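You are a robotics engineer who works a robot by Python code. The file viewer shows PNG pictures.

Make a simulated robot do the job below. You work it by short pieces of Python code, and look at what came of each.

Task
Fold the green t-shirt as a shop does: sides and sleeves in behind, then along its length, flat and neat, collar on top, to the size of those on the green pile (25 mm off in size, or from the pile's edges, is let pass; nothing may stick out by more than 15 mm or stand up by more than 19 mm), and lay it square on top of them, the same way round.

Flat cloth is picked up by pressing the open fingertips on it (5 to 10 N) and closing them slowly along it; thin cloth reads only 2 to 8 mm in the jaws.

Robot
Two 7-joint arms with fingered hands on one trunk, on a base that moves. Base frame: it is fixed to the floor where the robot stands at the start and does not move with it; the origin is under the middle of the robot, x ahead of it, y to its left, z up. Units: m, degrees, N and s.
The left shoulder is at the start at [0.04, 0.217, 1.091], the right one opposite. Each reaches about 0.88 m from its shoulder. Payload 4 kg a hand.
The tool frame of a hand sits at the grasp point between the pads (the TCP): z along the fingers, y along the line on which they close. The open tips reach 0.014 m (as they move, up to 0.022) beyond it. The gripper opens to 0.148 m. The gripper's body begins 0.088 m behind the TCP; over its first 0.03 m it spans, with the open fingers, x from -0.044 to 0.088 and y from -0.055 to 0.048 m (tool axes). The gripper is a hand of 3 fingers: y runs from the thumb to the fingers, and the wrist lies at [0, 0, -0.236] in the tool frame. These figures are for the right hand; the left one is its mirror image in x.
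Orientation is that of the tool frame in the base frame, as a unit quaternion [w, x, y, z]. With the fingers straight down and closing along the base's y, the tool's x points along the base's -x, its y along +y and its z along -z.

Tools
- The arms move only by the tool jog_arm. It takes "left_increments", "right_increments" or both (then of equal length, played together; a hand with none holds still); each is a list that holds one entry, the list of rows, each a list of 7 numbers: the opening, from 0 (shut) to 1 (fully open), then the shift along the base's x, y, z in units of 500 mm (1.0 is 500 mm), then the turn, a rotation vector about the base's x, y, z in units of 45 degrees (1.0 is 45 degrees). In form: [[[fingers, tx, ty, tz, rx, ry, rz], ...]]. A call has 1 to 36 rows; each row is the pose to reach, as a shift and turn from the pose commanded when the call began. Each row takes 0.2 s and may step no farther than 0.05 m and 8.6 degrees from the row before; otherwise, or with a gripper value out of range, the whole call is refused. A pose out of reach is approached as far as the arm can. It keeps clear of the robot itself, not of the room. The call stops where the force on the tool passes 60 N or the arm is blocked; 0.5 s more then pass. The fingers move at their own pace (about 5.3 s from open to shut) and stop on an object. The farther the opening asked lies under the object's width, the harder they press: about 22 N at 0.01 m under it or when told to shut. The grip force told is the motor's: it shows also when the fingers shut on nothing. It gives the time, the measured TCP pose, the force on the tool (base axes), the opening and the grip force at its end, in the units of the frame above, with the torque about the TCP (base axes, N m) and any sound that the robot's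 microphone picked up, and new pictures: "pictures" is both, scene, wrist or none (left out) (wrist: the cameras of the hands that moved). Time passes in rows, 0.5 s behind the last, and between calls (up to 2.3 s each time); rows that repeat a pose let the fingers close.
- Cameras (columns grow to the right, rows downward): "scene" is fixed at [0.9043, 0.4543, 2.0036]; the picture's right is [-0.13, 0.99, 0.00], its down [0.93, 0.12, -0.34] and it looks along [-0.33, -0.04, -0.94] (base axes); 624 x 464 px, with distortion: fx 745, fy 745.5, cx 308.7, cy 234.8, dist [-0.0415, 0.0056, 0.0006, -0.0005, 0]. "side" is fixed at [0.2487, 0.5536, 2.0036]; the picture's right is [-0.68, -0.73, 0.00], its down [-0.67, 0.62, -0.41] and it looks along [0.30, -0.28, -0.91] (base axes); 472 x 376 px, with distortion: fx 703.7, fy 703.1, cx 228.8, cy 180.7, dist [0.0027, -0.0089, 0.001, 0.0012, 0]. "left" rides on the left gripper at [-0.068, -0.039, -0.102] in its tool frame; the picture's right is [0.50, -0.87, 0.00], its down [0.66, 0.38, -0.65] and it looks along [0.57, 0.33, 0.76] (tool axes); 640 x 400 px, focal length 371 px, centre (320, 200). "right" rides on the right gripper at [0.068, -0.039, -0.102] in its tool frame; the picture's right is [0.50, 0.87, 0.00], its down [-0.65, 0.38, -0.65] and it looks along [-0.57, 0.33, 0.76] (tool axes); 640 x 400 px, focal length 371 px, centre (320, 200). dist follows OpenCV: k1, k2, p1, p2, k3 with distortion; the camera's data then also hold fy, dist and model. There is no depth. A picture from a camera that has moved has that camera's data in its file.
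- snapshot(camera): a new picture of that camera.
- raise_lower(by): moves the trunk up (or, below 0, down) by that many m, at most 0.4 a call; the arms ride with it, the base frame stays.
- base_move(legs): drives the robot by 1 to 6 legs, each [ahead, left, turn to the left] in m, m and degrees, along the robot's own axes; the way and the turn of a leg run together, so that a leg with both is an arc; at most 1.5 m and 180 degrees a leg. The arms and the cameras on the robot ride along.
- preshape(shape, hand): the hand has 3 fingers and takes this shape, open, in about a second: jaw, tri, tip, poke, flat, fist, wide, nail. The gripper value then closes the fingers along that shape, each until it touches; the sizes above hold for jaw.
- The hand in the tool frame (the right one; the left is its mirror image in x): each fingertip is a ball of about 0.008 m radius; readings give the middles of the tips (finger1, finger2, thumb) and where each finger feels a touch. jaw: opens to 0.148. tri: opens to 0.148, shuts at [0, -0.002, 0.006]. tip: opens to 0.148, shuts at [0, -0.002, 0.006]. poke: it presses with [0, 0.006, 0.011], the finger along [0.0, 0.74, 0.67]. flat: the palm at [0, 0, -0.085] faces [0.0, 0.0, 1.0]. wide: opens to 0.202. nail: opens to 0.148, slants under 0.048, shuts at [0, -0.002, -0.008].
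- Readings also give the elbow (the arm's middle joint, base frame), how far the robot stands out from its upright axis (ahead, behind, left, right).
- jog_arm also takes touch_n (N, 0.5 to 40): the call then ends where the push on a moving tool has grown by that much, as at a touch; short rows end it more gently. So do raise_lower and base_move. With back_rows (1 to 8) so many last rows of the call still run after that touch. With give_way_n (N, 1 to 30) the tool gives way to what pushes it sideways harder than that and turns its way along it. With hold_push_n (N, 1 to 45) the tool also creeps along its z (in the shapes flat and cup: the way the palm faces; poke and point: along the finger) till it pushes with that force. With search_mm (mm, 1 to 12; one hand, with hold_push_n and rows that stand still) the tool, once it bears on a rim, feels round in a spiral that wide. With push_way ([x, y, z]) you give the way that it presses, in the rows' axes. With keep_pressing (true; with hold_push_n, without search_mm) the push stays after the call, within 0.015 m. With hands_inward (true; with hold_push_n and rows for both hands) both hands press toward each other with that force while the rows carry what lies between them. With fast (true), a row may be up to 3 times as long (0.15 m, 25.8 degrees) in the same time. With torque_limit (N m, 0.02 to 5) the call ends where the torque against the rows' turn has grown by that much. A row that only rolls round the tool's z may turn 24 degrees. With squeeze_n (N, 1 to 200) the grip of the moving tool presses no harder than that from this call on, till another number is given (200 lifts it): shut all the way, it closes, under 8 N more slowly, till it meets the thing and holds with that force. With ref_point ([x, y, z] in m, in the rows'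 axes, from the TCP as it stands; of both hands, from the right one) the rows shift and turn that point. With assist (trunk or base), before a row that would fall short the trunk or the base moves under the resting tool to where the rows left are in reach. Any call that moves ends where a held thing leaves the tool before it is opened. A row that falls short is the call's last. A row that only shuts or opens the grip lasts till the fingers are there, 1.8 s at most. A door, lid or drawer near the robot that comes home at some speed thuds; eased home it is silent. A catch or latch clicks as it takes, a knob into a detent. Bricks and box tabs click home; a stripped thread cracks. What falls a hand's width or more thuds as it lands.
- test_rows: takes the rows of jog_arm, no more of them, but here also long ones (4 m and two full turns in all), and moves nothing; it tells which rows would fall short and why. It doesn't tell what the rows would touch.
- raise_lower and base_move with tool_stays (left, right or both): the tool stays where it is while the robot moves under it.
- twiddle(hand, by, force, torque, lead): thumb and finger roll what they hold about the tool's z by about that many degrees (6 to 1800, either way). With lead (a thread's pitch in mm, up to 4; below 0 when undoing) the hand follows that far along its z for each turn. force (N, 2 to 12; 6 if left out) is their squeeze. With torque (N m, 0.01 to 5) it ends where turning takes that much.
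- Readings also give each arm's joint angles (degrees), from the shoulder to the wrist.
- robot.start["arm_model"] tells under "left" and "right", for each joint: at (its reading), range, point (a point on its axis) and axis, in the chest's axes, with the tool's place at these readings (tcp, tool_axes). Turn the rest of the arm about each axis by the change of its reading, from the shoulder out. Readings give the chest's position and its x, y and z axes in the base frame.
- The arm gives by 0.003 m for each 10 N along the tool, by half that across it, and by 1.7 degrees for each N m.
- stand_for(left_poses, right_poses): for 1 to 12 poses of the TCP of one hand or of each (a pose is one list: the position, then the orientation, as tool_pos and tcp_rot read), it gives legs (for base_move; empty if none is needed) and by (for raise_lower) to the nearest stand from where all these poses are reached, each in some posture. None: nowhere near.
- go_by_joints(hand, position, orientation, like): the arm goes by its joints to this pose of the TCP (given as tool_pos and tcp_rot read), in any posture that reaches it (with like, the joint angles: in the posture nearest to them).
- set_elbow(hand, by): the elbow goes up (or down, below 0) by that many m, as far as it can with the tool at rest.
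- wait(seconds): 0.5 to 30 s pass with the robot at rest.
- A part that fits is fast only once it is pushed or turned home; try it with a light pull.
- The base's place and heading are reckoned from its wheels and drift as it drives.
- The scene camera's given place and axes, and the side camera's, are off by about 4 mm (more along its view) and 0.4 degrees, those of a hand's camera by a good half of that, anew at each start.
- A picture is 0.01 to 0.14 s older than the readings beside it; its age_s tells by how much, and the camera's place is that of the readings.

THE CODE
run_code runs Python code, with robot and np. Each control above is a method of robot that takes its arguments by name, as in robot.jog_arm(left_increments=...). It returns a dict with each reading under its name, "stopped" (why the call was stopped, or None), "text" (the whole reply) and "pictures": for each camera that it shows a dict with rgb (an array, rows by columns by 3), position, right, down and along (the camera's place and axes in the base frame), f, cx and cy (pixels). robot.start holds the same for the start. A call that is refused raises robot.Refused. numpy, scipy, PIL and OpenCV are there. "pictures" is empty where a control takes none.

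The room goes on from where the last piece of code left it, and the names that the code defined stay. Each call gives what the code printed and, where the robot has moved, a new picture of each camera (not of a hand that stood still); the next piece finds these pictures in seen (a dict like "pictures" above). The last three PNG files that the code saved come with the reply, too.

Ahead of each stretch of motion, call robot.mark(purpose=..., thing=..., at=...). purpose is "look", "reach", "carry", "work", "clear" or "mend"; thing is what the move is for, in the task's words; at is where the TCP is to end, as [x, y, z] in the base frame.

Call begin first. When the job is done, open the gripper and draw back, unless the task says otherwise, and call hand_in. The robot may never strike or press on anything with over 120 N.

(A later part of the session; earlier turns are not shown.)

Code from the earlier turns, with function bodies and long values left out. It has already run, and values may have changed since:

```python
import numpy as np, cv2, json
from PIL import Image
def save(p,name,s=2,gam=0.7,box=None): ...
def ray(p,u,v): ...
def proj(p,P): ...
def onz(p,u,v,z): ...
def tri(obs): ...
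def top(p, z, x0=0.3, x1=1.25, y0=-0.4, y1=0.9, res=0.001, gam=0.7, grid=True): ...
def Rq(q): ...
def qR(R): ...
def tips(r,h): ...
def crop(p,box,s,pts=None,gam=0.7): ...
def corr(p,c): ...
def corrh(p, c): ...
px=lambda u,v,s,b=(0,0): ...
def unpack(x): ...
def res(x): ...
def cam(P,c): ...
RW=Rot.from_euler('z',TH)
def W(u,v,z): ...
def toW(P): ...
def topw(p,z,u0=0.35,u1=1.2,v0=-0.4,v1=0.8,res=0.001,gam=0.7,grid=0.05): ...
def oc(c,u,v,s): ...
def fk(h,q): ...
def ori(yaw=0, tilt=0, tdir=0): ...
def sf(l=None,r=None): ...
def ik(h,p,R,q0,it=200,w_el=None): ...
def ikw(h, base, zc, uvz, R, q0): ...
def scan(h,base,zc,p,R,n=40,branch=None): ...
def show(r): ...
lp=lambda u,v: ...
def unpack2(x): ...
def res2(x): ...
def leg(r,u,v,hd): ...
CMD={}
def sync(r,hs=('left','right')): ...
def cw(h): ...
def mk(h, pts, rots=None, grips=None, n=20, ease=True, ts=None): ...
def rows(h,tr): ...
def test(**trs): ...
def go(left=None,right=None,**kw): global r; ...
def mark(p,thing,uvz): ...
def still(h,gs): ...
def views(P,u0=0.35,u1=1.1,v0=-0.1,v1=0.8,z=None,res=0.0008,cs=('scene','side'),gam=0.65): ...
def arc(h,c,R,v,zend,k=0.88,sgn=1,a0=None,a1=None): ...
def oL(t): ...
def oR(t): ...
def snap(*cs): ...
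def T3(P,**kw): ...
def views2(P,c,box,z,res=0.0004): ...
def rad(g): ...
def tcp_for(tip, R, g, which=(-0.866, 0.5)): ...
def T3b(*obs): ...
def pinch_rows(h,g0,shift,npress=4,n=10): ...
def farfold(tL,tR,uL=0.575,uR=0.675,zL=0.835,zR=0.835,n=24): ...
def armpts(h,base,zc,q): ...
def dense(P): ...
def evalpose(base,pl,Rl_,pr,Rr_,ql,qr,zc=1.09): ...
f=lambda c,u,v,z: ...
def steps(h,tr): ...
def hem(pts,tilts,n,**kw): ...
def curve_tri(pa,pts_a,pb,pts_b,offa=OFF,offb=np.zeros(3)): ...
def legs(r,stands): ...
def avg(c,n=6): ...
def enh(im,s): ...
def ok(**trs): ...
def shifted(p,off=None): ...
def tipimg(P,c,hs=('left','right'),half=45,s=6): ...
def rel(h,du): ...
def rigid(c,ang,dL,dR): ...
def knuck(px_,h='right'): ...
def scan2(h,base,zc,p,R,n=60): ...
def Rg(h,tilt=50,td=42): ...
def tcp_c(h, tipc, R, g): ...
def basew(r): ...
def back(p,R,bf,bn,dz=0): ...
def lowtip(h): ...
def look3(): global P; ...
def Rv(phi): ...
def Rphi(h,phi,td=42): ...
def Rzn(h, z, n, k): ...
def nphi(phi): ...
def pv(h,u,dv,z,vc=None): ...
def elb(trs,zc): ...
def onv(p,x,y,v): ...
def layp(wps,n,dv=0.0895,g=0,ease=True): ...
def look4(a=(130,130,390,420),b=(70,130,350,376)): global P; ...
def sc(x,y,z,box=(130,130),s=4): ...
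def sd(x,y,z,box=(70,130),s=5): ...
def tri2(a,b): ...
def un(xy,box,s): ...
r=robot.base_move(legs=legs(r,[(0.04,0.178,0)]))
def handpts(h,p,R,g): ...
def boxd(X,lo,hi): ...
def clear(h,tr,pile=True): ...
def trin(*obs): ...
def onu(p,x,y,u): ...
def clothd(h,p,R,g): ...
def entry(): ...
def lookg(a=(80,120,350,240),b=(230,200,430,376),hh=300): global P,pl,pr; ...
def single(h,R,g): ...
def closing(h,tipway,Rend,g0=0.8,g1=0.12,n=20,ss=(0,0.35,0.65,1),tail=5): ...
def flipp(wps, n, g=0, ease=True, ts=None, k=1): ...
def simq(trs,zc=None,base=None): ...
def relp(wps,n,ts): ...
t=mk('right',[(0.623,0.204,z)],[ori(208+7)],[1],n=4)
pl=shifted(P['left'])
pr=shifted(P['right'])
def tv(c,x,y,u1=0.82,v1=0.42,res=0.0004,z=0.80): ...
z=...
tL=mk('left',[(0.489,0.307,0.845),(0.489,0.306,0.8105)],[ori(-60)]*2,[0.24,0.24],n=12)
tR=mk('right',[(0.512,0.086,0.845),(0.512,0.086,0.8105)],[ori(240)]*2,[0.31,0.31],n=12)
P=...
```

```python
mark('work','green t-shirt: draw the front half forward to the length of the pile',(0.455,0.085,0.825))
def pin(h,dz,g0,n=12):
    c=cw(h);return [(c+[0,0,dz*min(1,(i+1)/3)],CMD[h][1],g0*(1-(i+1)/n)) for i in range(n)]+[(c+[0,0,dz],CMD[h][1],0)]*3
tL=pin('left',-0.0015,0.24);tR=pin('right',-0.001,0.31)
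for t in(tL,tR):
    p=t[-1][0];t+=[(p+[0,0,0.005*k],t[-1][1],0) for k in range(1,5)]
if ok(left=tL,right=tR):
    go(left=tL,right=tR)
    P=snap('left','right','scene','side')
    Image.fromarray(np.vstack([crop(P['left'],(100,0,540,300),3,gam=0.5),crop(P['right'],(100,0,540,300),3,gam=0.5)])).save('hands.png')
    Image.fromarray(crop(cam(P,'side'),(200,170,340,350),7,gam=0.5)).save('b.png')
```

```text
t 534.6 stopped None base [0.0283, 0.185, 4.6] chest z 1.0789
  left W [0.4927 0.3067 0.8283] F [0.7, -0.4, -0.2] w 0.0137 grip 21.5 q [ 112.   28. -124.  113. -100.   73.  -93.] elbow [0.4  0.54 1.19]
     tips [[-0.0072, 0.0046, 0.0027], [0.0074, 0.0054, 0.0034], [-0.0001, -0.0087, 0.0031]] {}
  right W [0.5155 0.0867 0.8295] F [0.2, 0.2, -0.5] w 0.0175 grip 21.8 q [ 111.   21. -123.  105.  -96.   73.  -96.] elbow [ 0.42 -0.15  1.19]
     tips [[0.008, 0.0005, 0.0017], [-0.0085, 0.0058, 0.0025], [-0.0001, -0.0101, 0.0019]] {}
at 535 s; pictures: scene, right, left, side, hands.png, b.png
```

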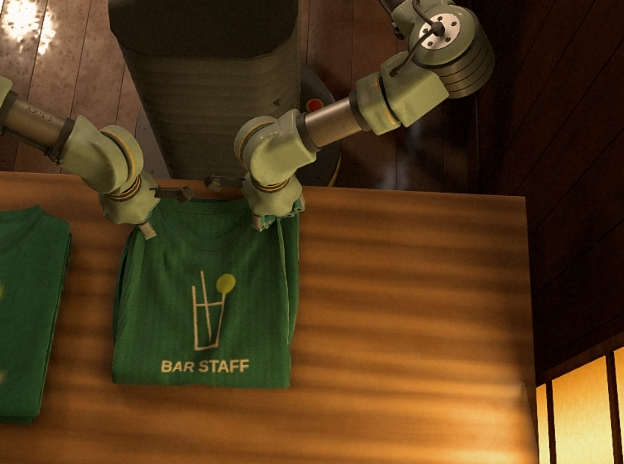

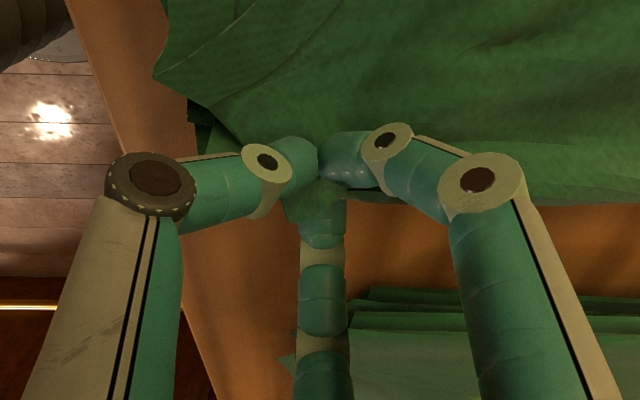

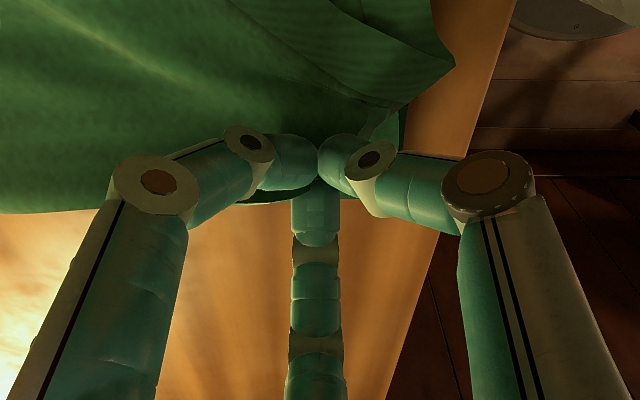

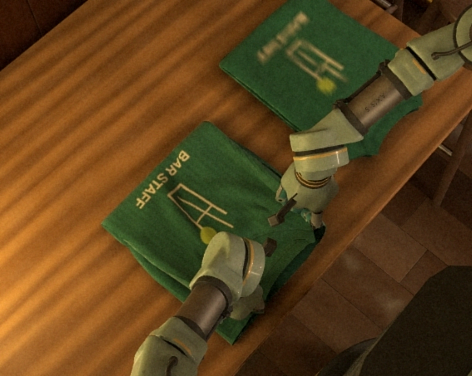

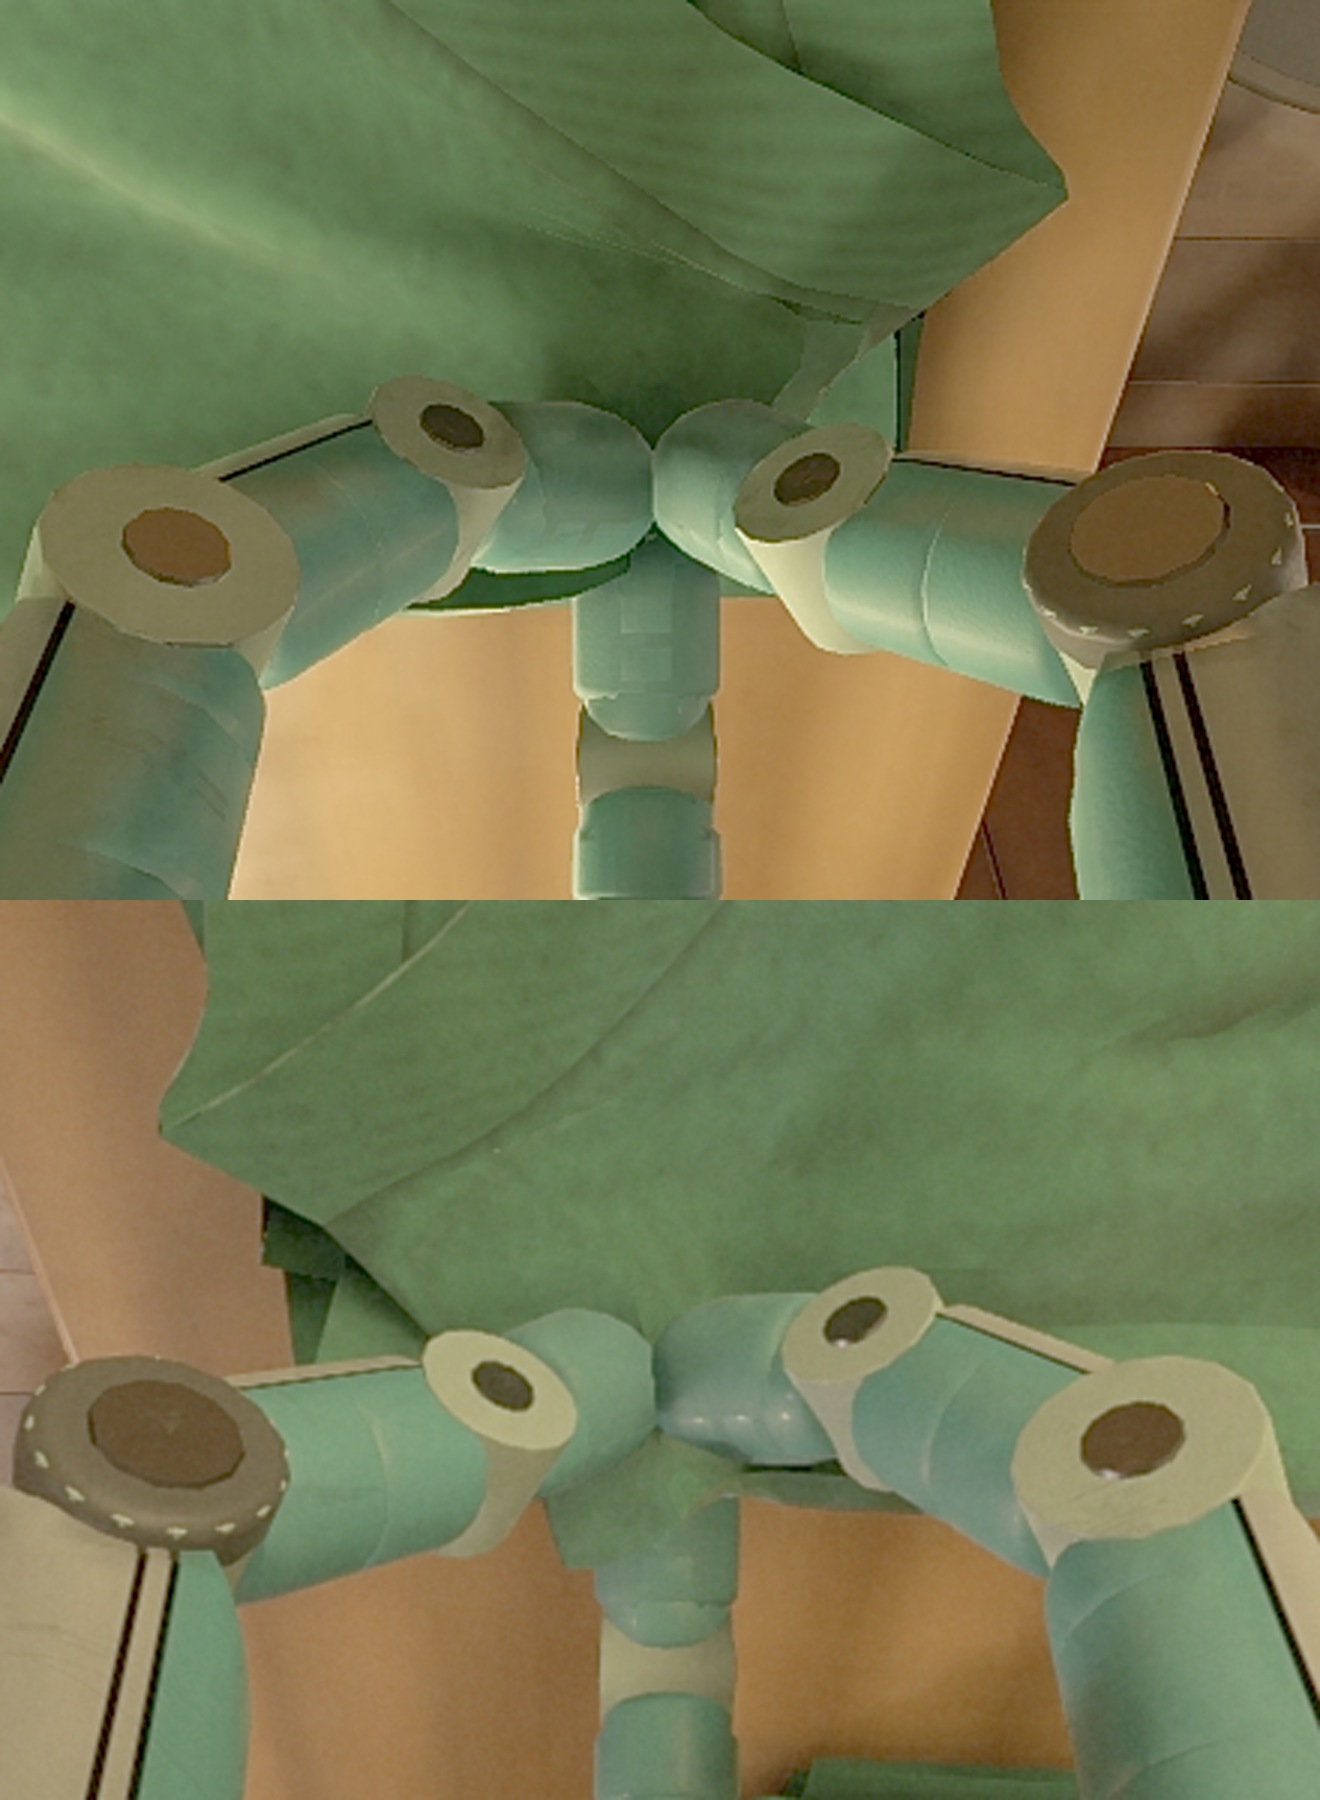

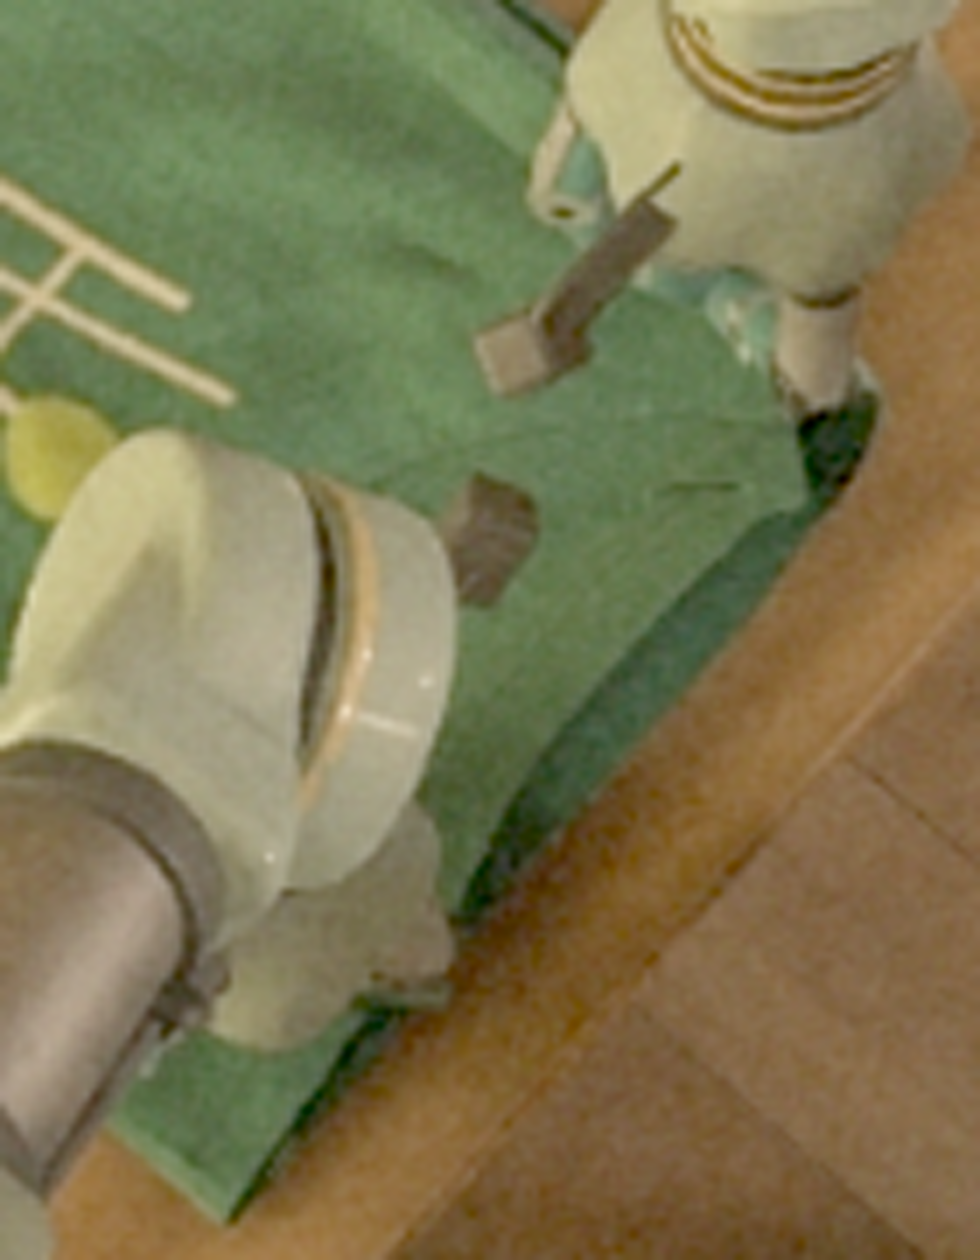

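```python
Pold=P
tL=mk('left',[(0.48,0.316,0.853)],None,None,n=8);tR=mk('right',[(0.494,0.086,0.853)],None,None,n=8)
if ok(left=tL,right=tR):
    go(left=tL,right=tR)
    P=snap('left','right');P.update({c:avg(c,4) for c in('scene','side')})
    Image.fromarray(np.vstack([crop(P['left'],(100,0,540,300),3,gam=0.5),crop(P['right'],(100,0,540,300),3,gam=0.5)])).save('hands.png')
    Image.fromarray(crop(cam(P,'side'),(200,170,360,360),7,gam=0.45)).save('b.png')
    Image.fromarray(crop(cam(P,'scene'),(90,170,330,400),5,gam=0.5)).save('a.png')
```

```text
t 536.7 stopped None base [0.0283, 0.185, 4.6] chest z 1.0797
  left W [0.4837 0.3163 0.8521] F [0.9, -0.9, 0.0] w 0.0137 grip 21.1 q [ 116.   29. -124.  115.  -97.   74.  -94.] elbow [0.39 0.55 1.21]
     tips [[-0.0072, 0.0046, 0.0027], [0.0074, 0.0054, 0.0034], [-0.0001, -0.0087, 0.0031]] {}
  right W [0.498  0.0871 0.8526] F [0.2, 0.9, -0.4] w 0.0175 grip 22.0 q [ 115.   22. -123.  109.  -94.   73.  -94.] elbow [ 0.41 -0.15  1.21]
     tips [[0.008, 0.0005, 0.0017], [-0.0085, 0.0058, 0.0025], [-0.0001, -0.0101, 0.0019]] {}
at 537 s; pictures: scene, right, left, side, hands.png, b.png, a.png
```

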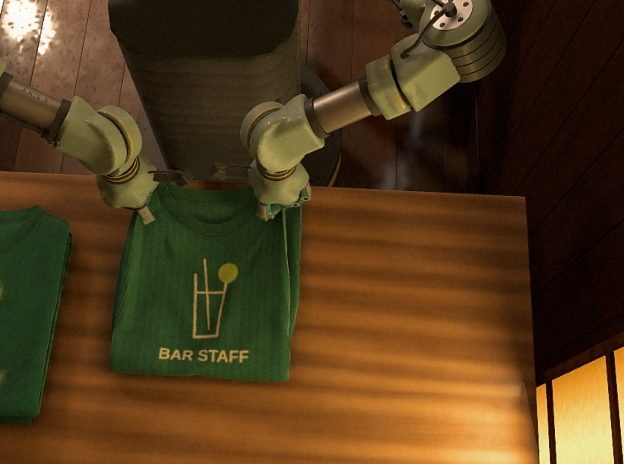

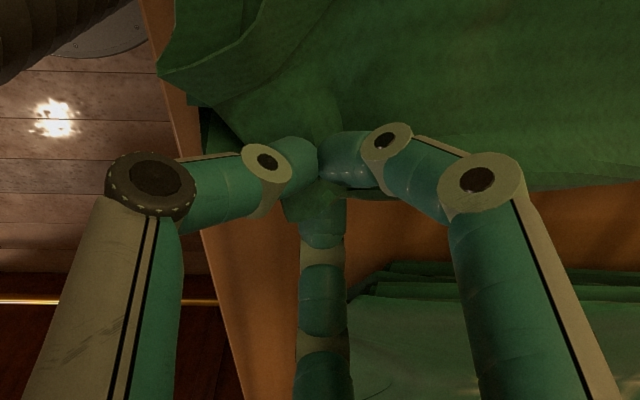

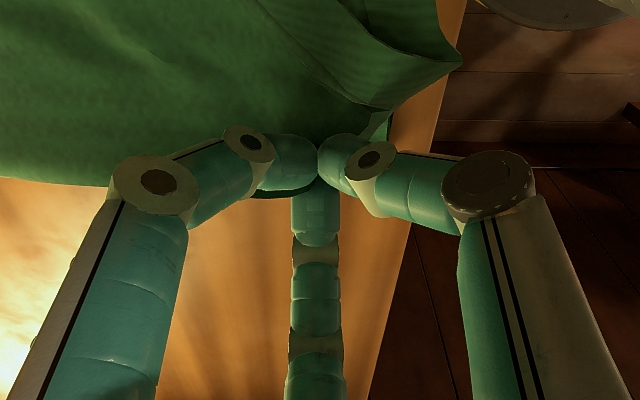

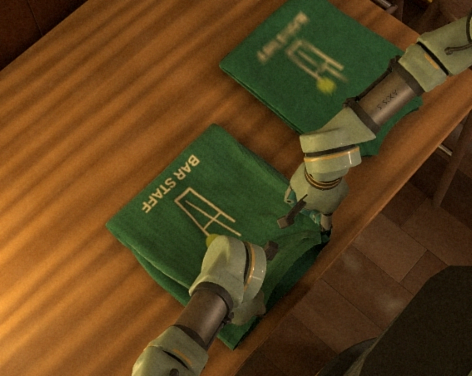

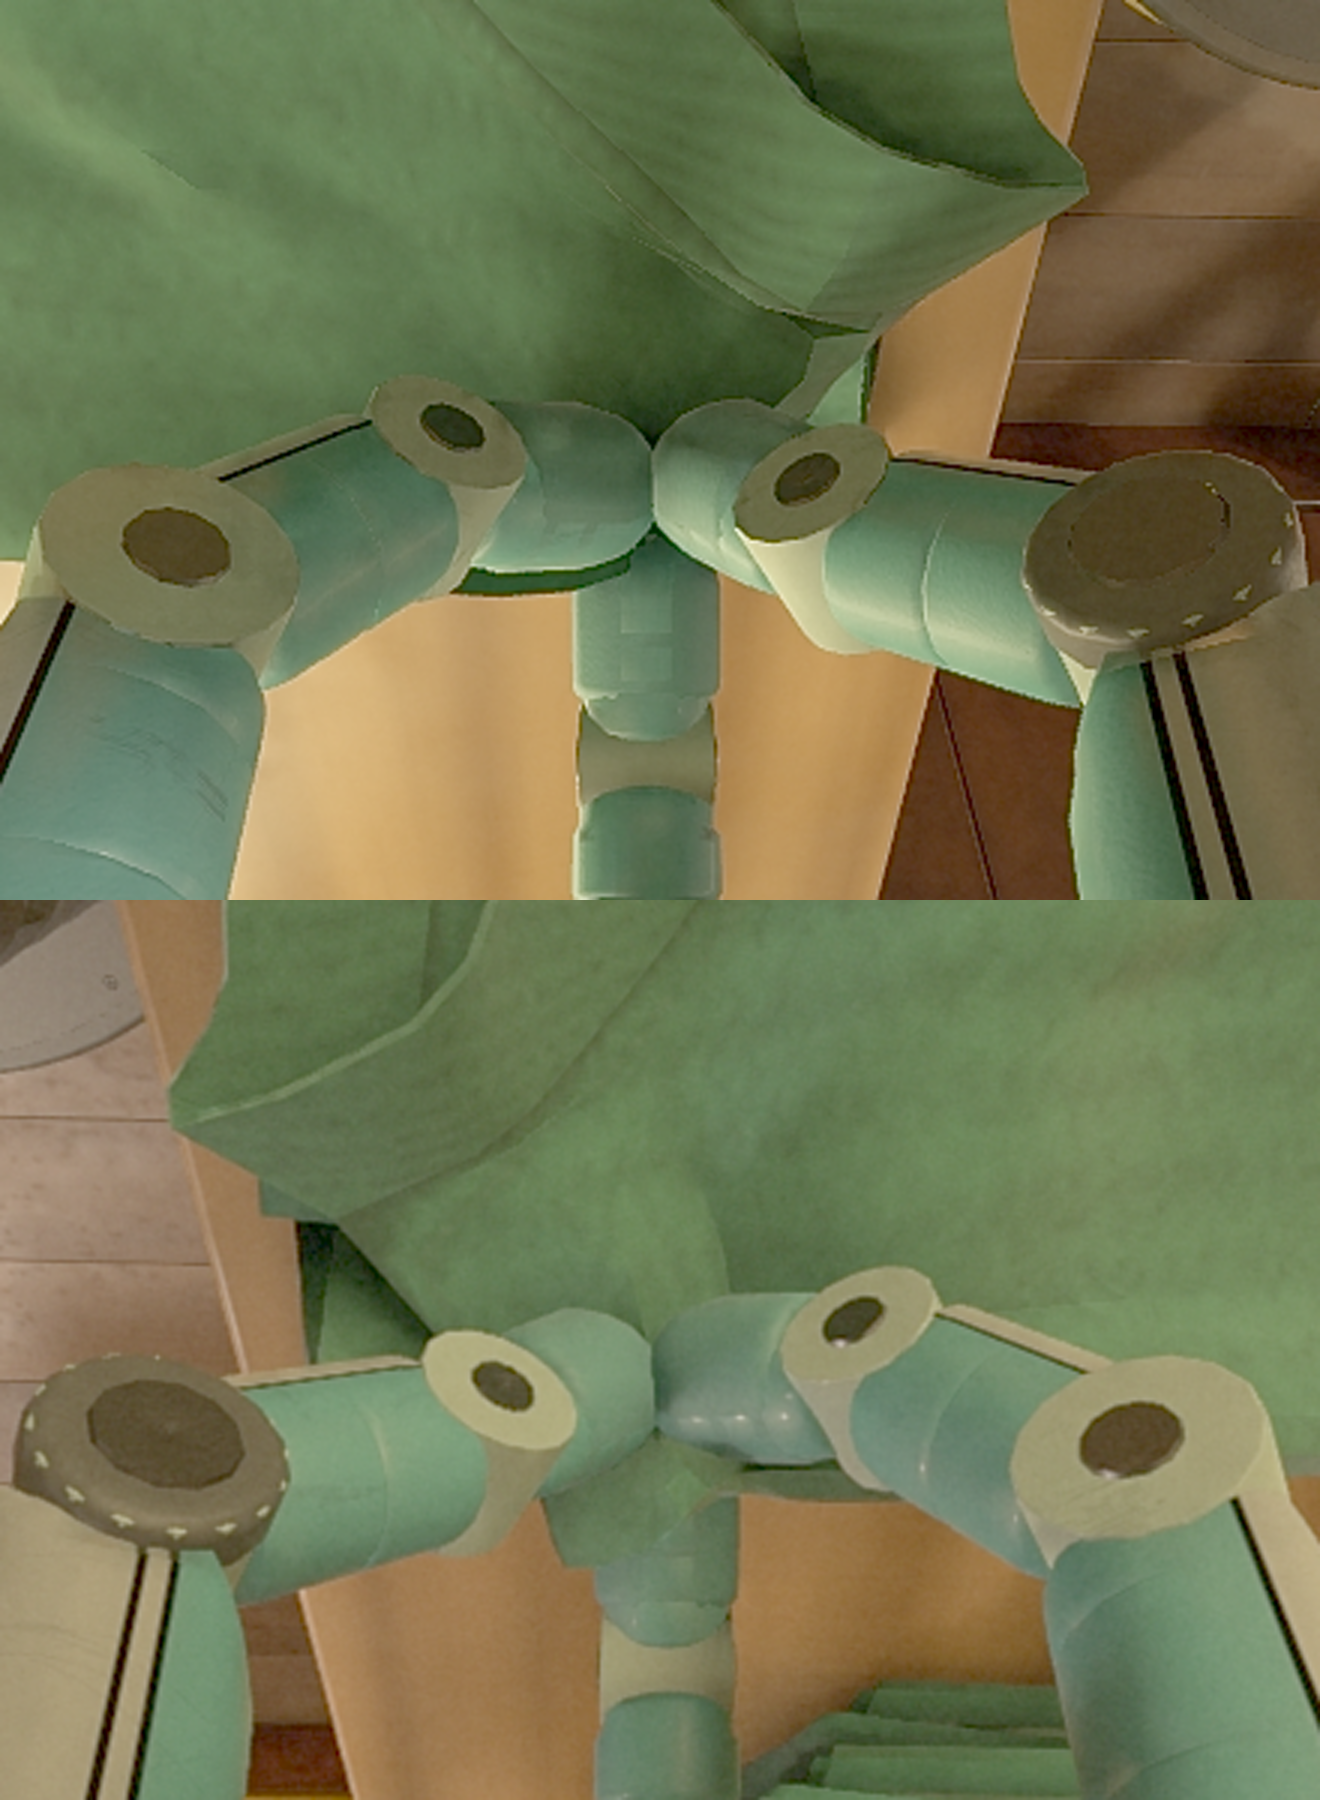

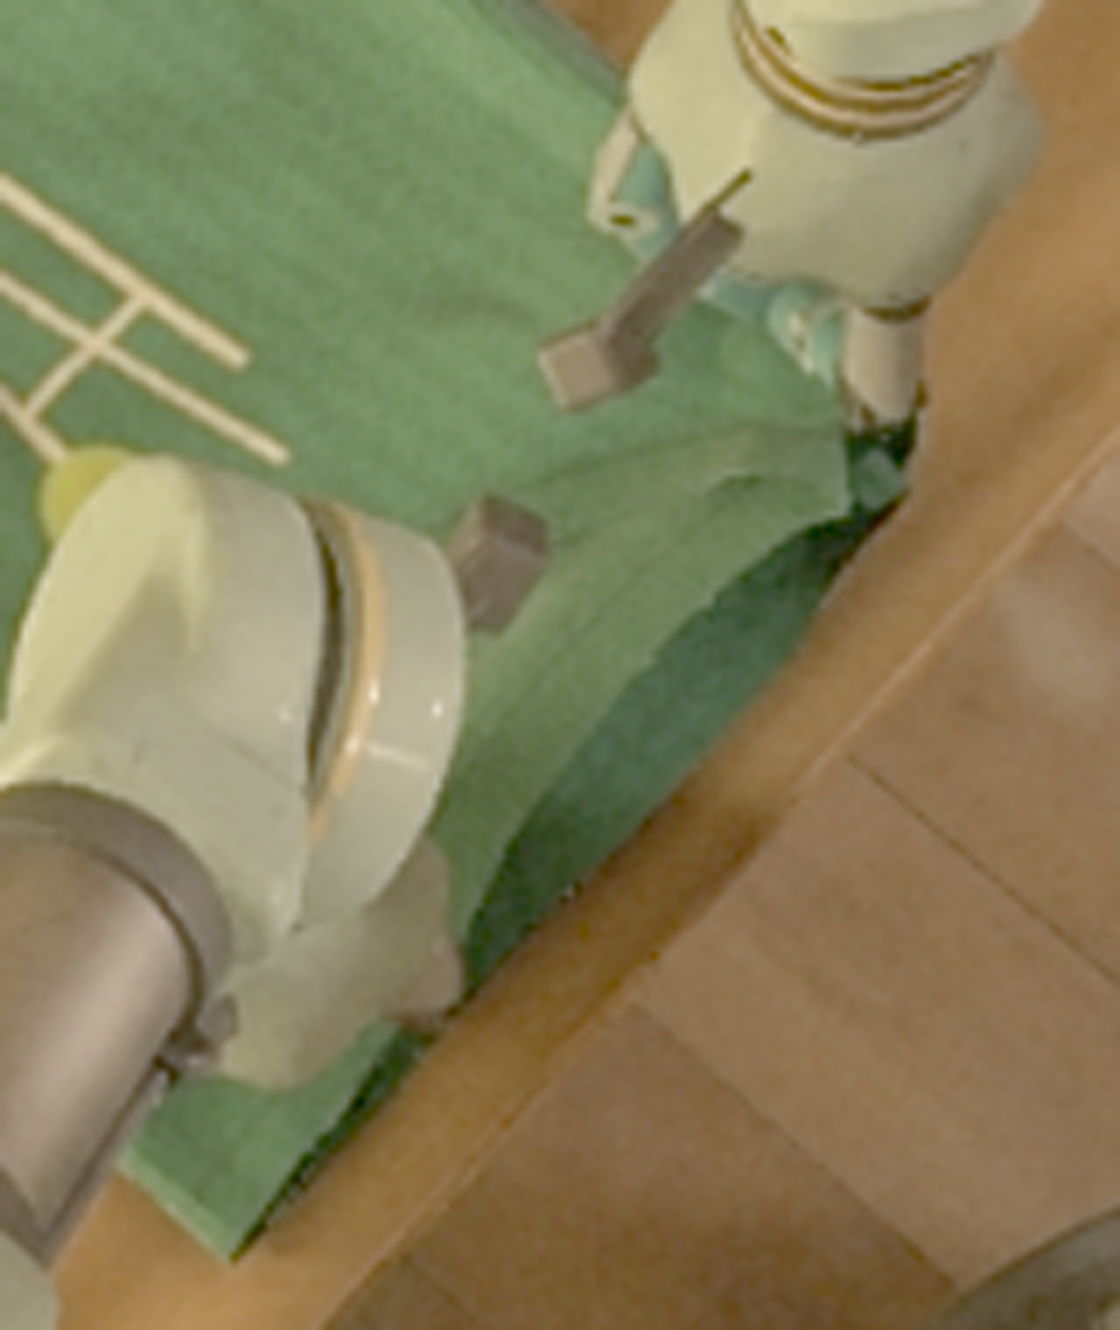

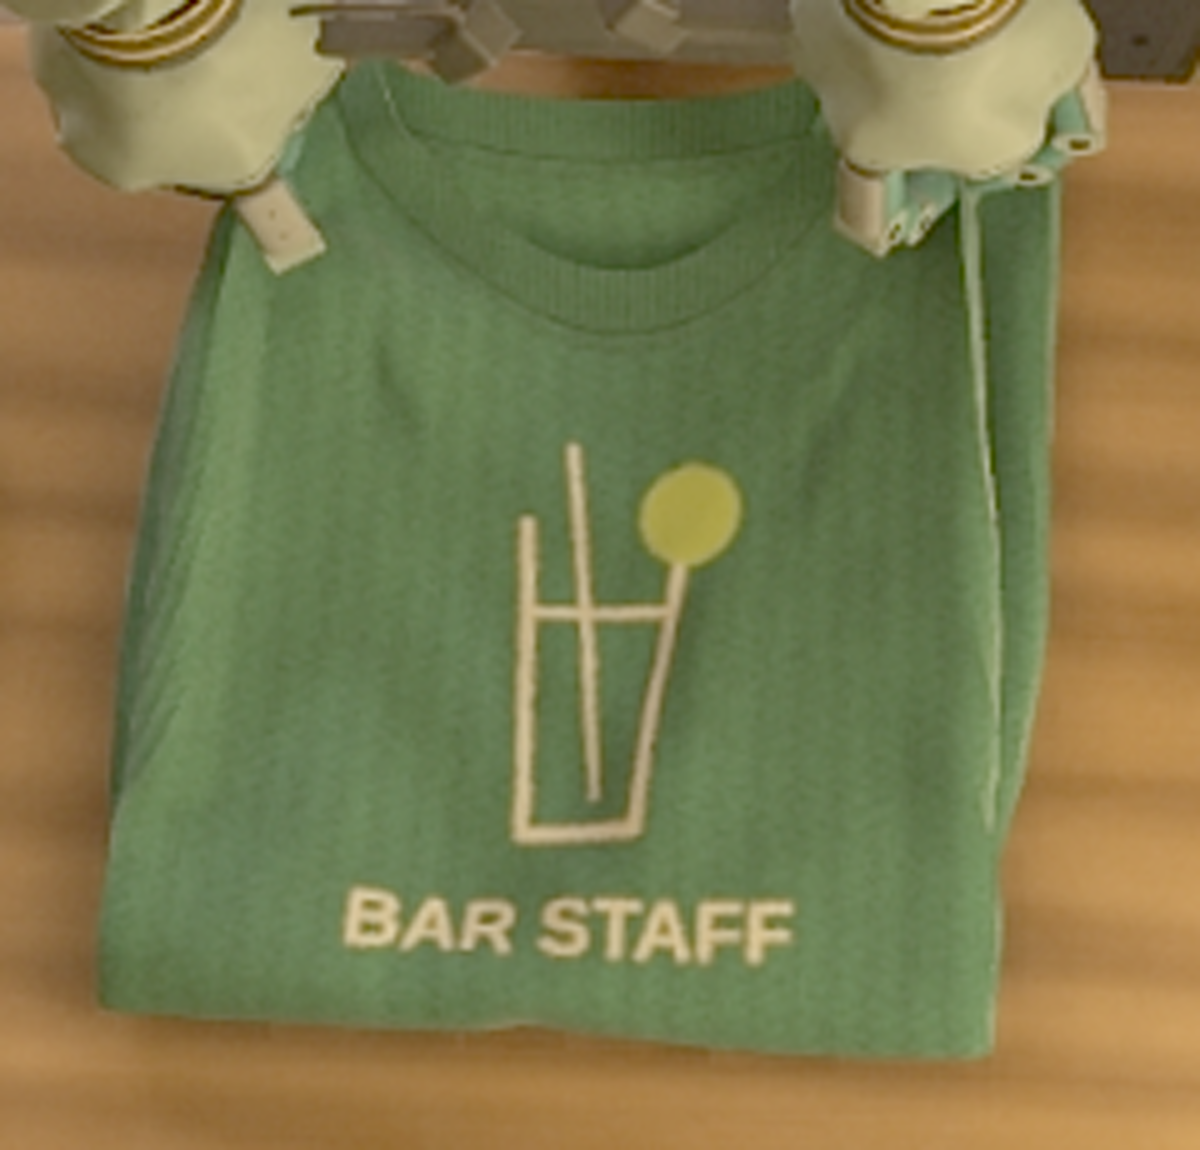

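```python
mark('mend','green t-shirt: let the hem slip out of the right pinch',(0.494,0.086,0.853))
go(right=still('right',[0.145,0.145,0.145]))
def look5():
    global P
    P=snap('left','right');P.update({c:avg(c,3) for c in('scene','side')})
    Image.fromarray(crop(P['right'],(100,0,540,300),3,gam=0.5)).save('hands.png')
    Image.fromarray(crop(cam(P,'side'),(200,170,360,360),6,gam=0.45)).save('b.png')
look5()
```

```text
t 538.5 stopped None base [0.0283, 0.185, 4.6] chest z 1.0797
  left W [0.4835 0.3166 0.8522] F [1.3, -0.7, -0.1] w 0.0137 grip 21.6 q [ 116.   29. -124.  116.  -97.   74.  -94.] elbow [0.39 0.55 1.21]
     tips [[-0.0072, 0.0046, 0.0027], [0.0074, 0.0054, 0.0034], [-0.0001, -0.0087, 0.0031]] {}
  right W [0.498  0.087  0.8526] F [0.1, 0.5, -0.1] w 0.0218 grip 0.1 q [ 115.   22. -123.  109.  -94.   73.  -94.] elbow [ 0.41 -0.15  1.21]
     tips [[0.0156, 0.009, 0.0062], [-0.0164, 0.0093, 0.0057], [0.0007, -0.0191, 0.0061]] {}
at 539 s; pictures: scene, right, side, hands.png, b.png
```

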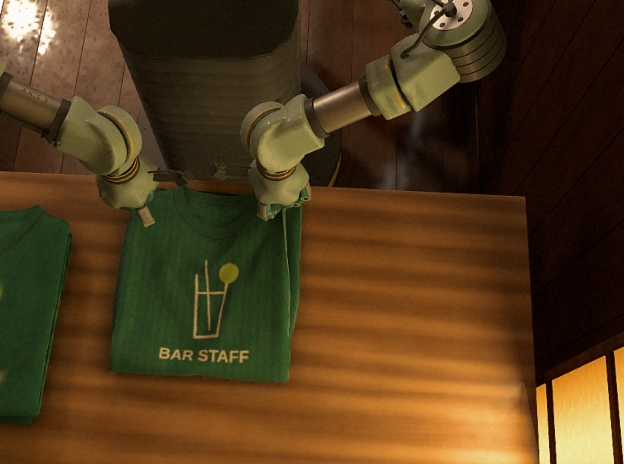

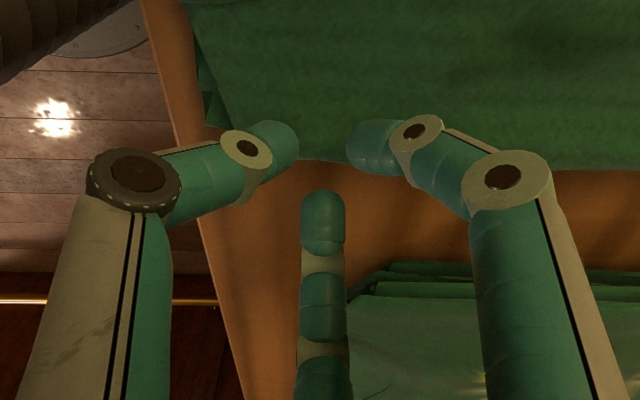

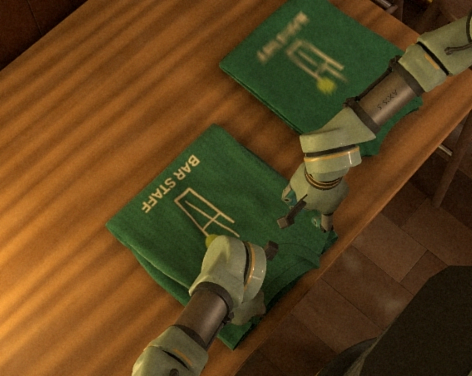

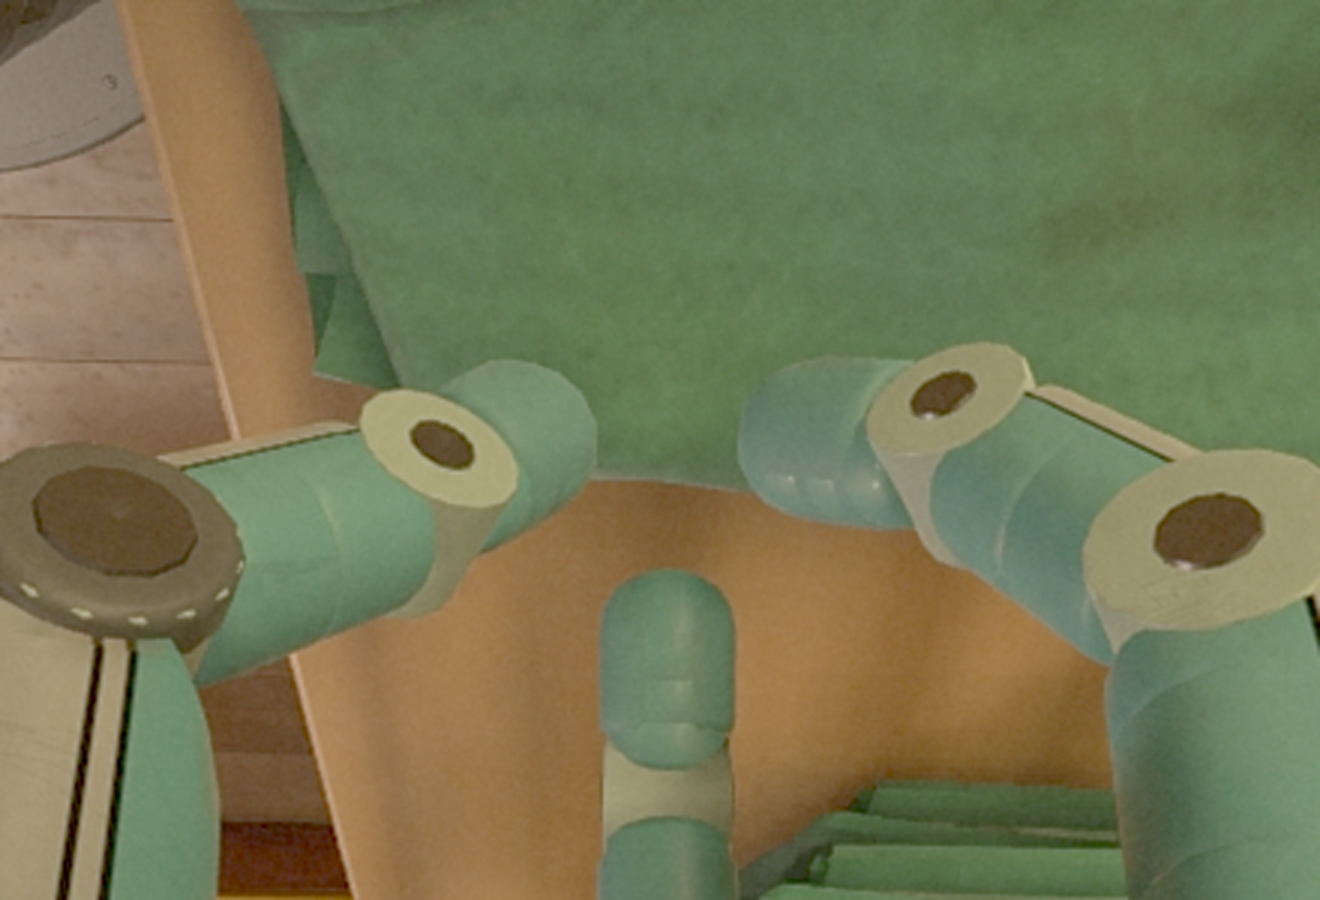

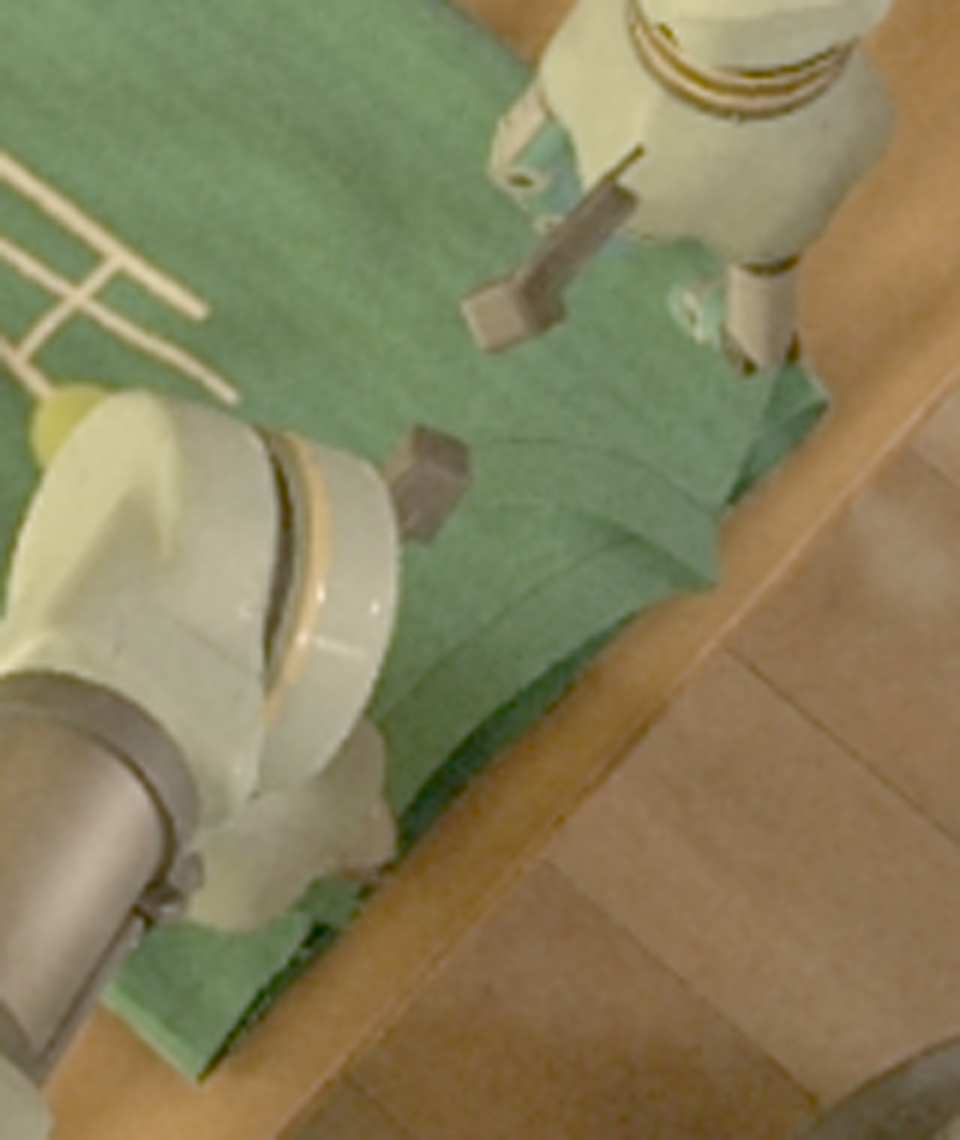

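```python
pr=shifted(P['right']);pd=cam(P,'side')
B=((200,170),6);H=((100,0),3)
print('hem corner',trin((pr,un((315,372),*H)),(pd,un((828,405),*B))))
# shoulder line: plane from the side camera, rays from the hand camera
o,d1=ray(pd,*un((722,510),*B));_,d2=ray(pd,*un((778,372),*B));n=np.cross(d1,d2)
for xy in[(285,100),(340,230),(400,385)]:
    o2,d=ray(pr,*un(xy,*H));print(toW(o2+d*((o-o2)@n)/(d@n)).round(4))
print('neck R',sd(718,585,0.79,*B),sd(718,585,0.80,*B))
for xy in[(600,478),(740,490)]: print([toW(onz(pr,*un(xy,*H),z)).round(3).tolist() for z in(0.80,0.81)])
views(P,0.38,0.82,0.0,0.42,0.80,0.0004,cs=('scene',))
```

```text
hem corner (array([0.436 , 0.0755, 0.7902]), np.float64(0.0013))
[0.4404 0.1171 0.7902]
[0.4461 0.1002 0.7946]
[0.4532 0.0789 0.8025]
neck R [0.424  0.1431 0.79  ] [0.4229 0.1463 0.8   ]
[[0.484, 0.06, 0.8], [0.484, 0.067, 0.81]]
[[0.507, 0.058, 0.8], [0.506, 0.065, 0.81]]
at 539 s; pictures: top_scene.png
```

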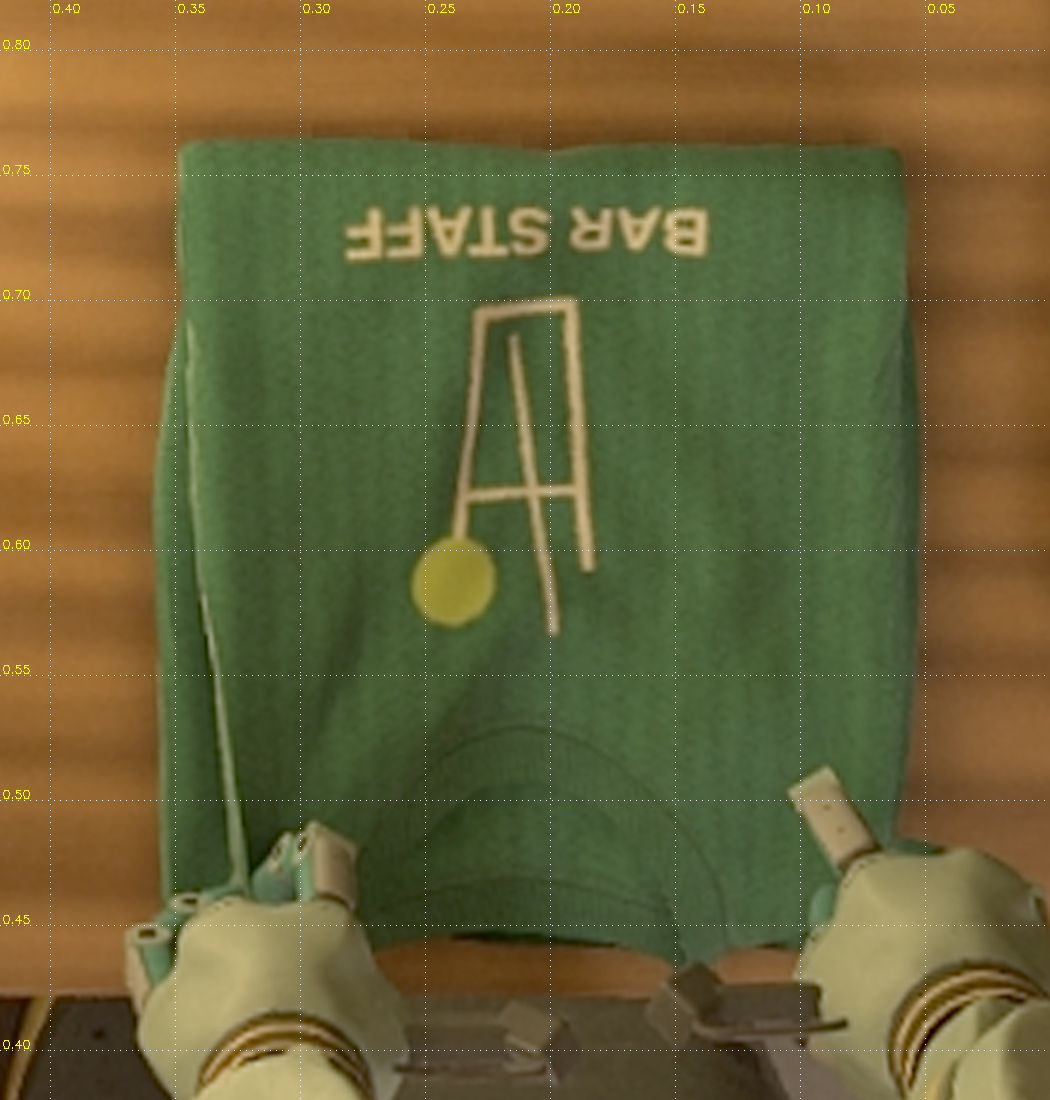

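```python
Rr=ori(240,4,-90)
t=mk('right',[(0.479,0.083,0.838),(0.478,0.083,0.8115)],[Rr,Rr],[0.31,0.31],n=10)
p=t[-1][0];t+=[(p,Rr,0.31*(1-(i+1)/12)) for i in range(12)]+[(p,Rr,0)]*3+[(p+[0,0.0005*k,0.007*k],Rr,0) for k in range(1,7)]
print(handpts('right',p,Rr,0.31)[0][[8,17,26]].round(4))
if ok(right=t): go(right=t);look5()
```

```text
[[0.4512 0.098  0.8044]
 [0.478  0.0517 0.8077]
 [0.5048 0.098  0.8044]]
t 546.1 stopped None base [0.0283, 0.185, 4.6] chest z 1.0797
  left W [0.4833 0.3167 0.8523] F [1.1, -0.5, -0.2] w 0.0137 grip 22.1 q [ 116.   29. -124.  116.  -97.   74.  -94.] elbow [0.39 0.55 1.21]
     tips [[-0.0072, 0.0046, 0.0027], [0.0074, 0.0054, 0.0034], [-0.0001, -0.0087, 0.0031]] {}
  right W [0.4816 0.0868 0.8531] F [-0.1, 0.7, -0.3] w 0.0168 grip 22.0 q [ 116.   19. -123.  112.  -95.   76.  -90.] elbow [ 0.41 -0.13  1.22]
     tips [[0.0077, 0.0033, 0.0025], [-0.0092, 0.0052, 0.0013], [0.0003, -0.0107, 0.0034]] {}
at 547 s; pictures: scene, right, side, hands.png, b.png
```

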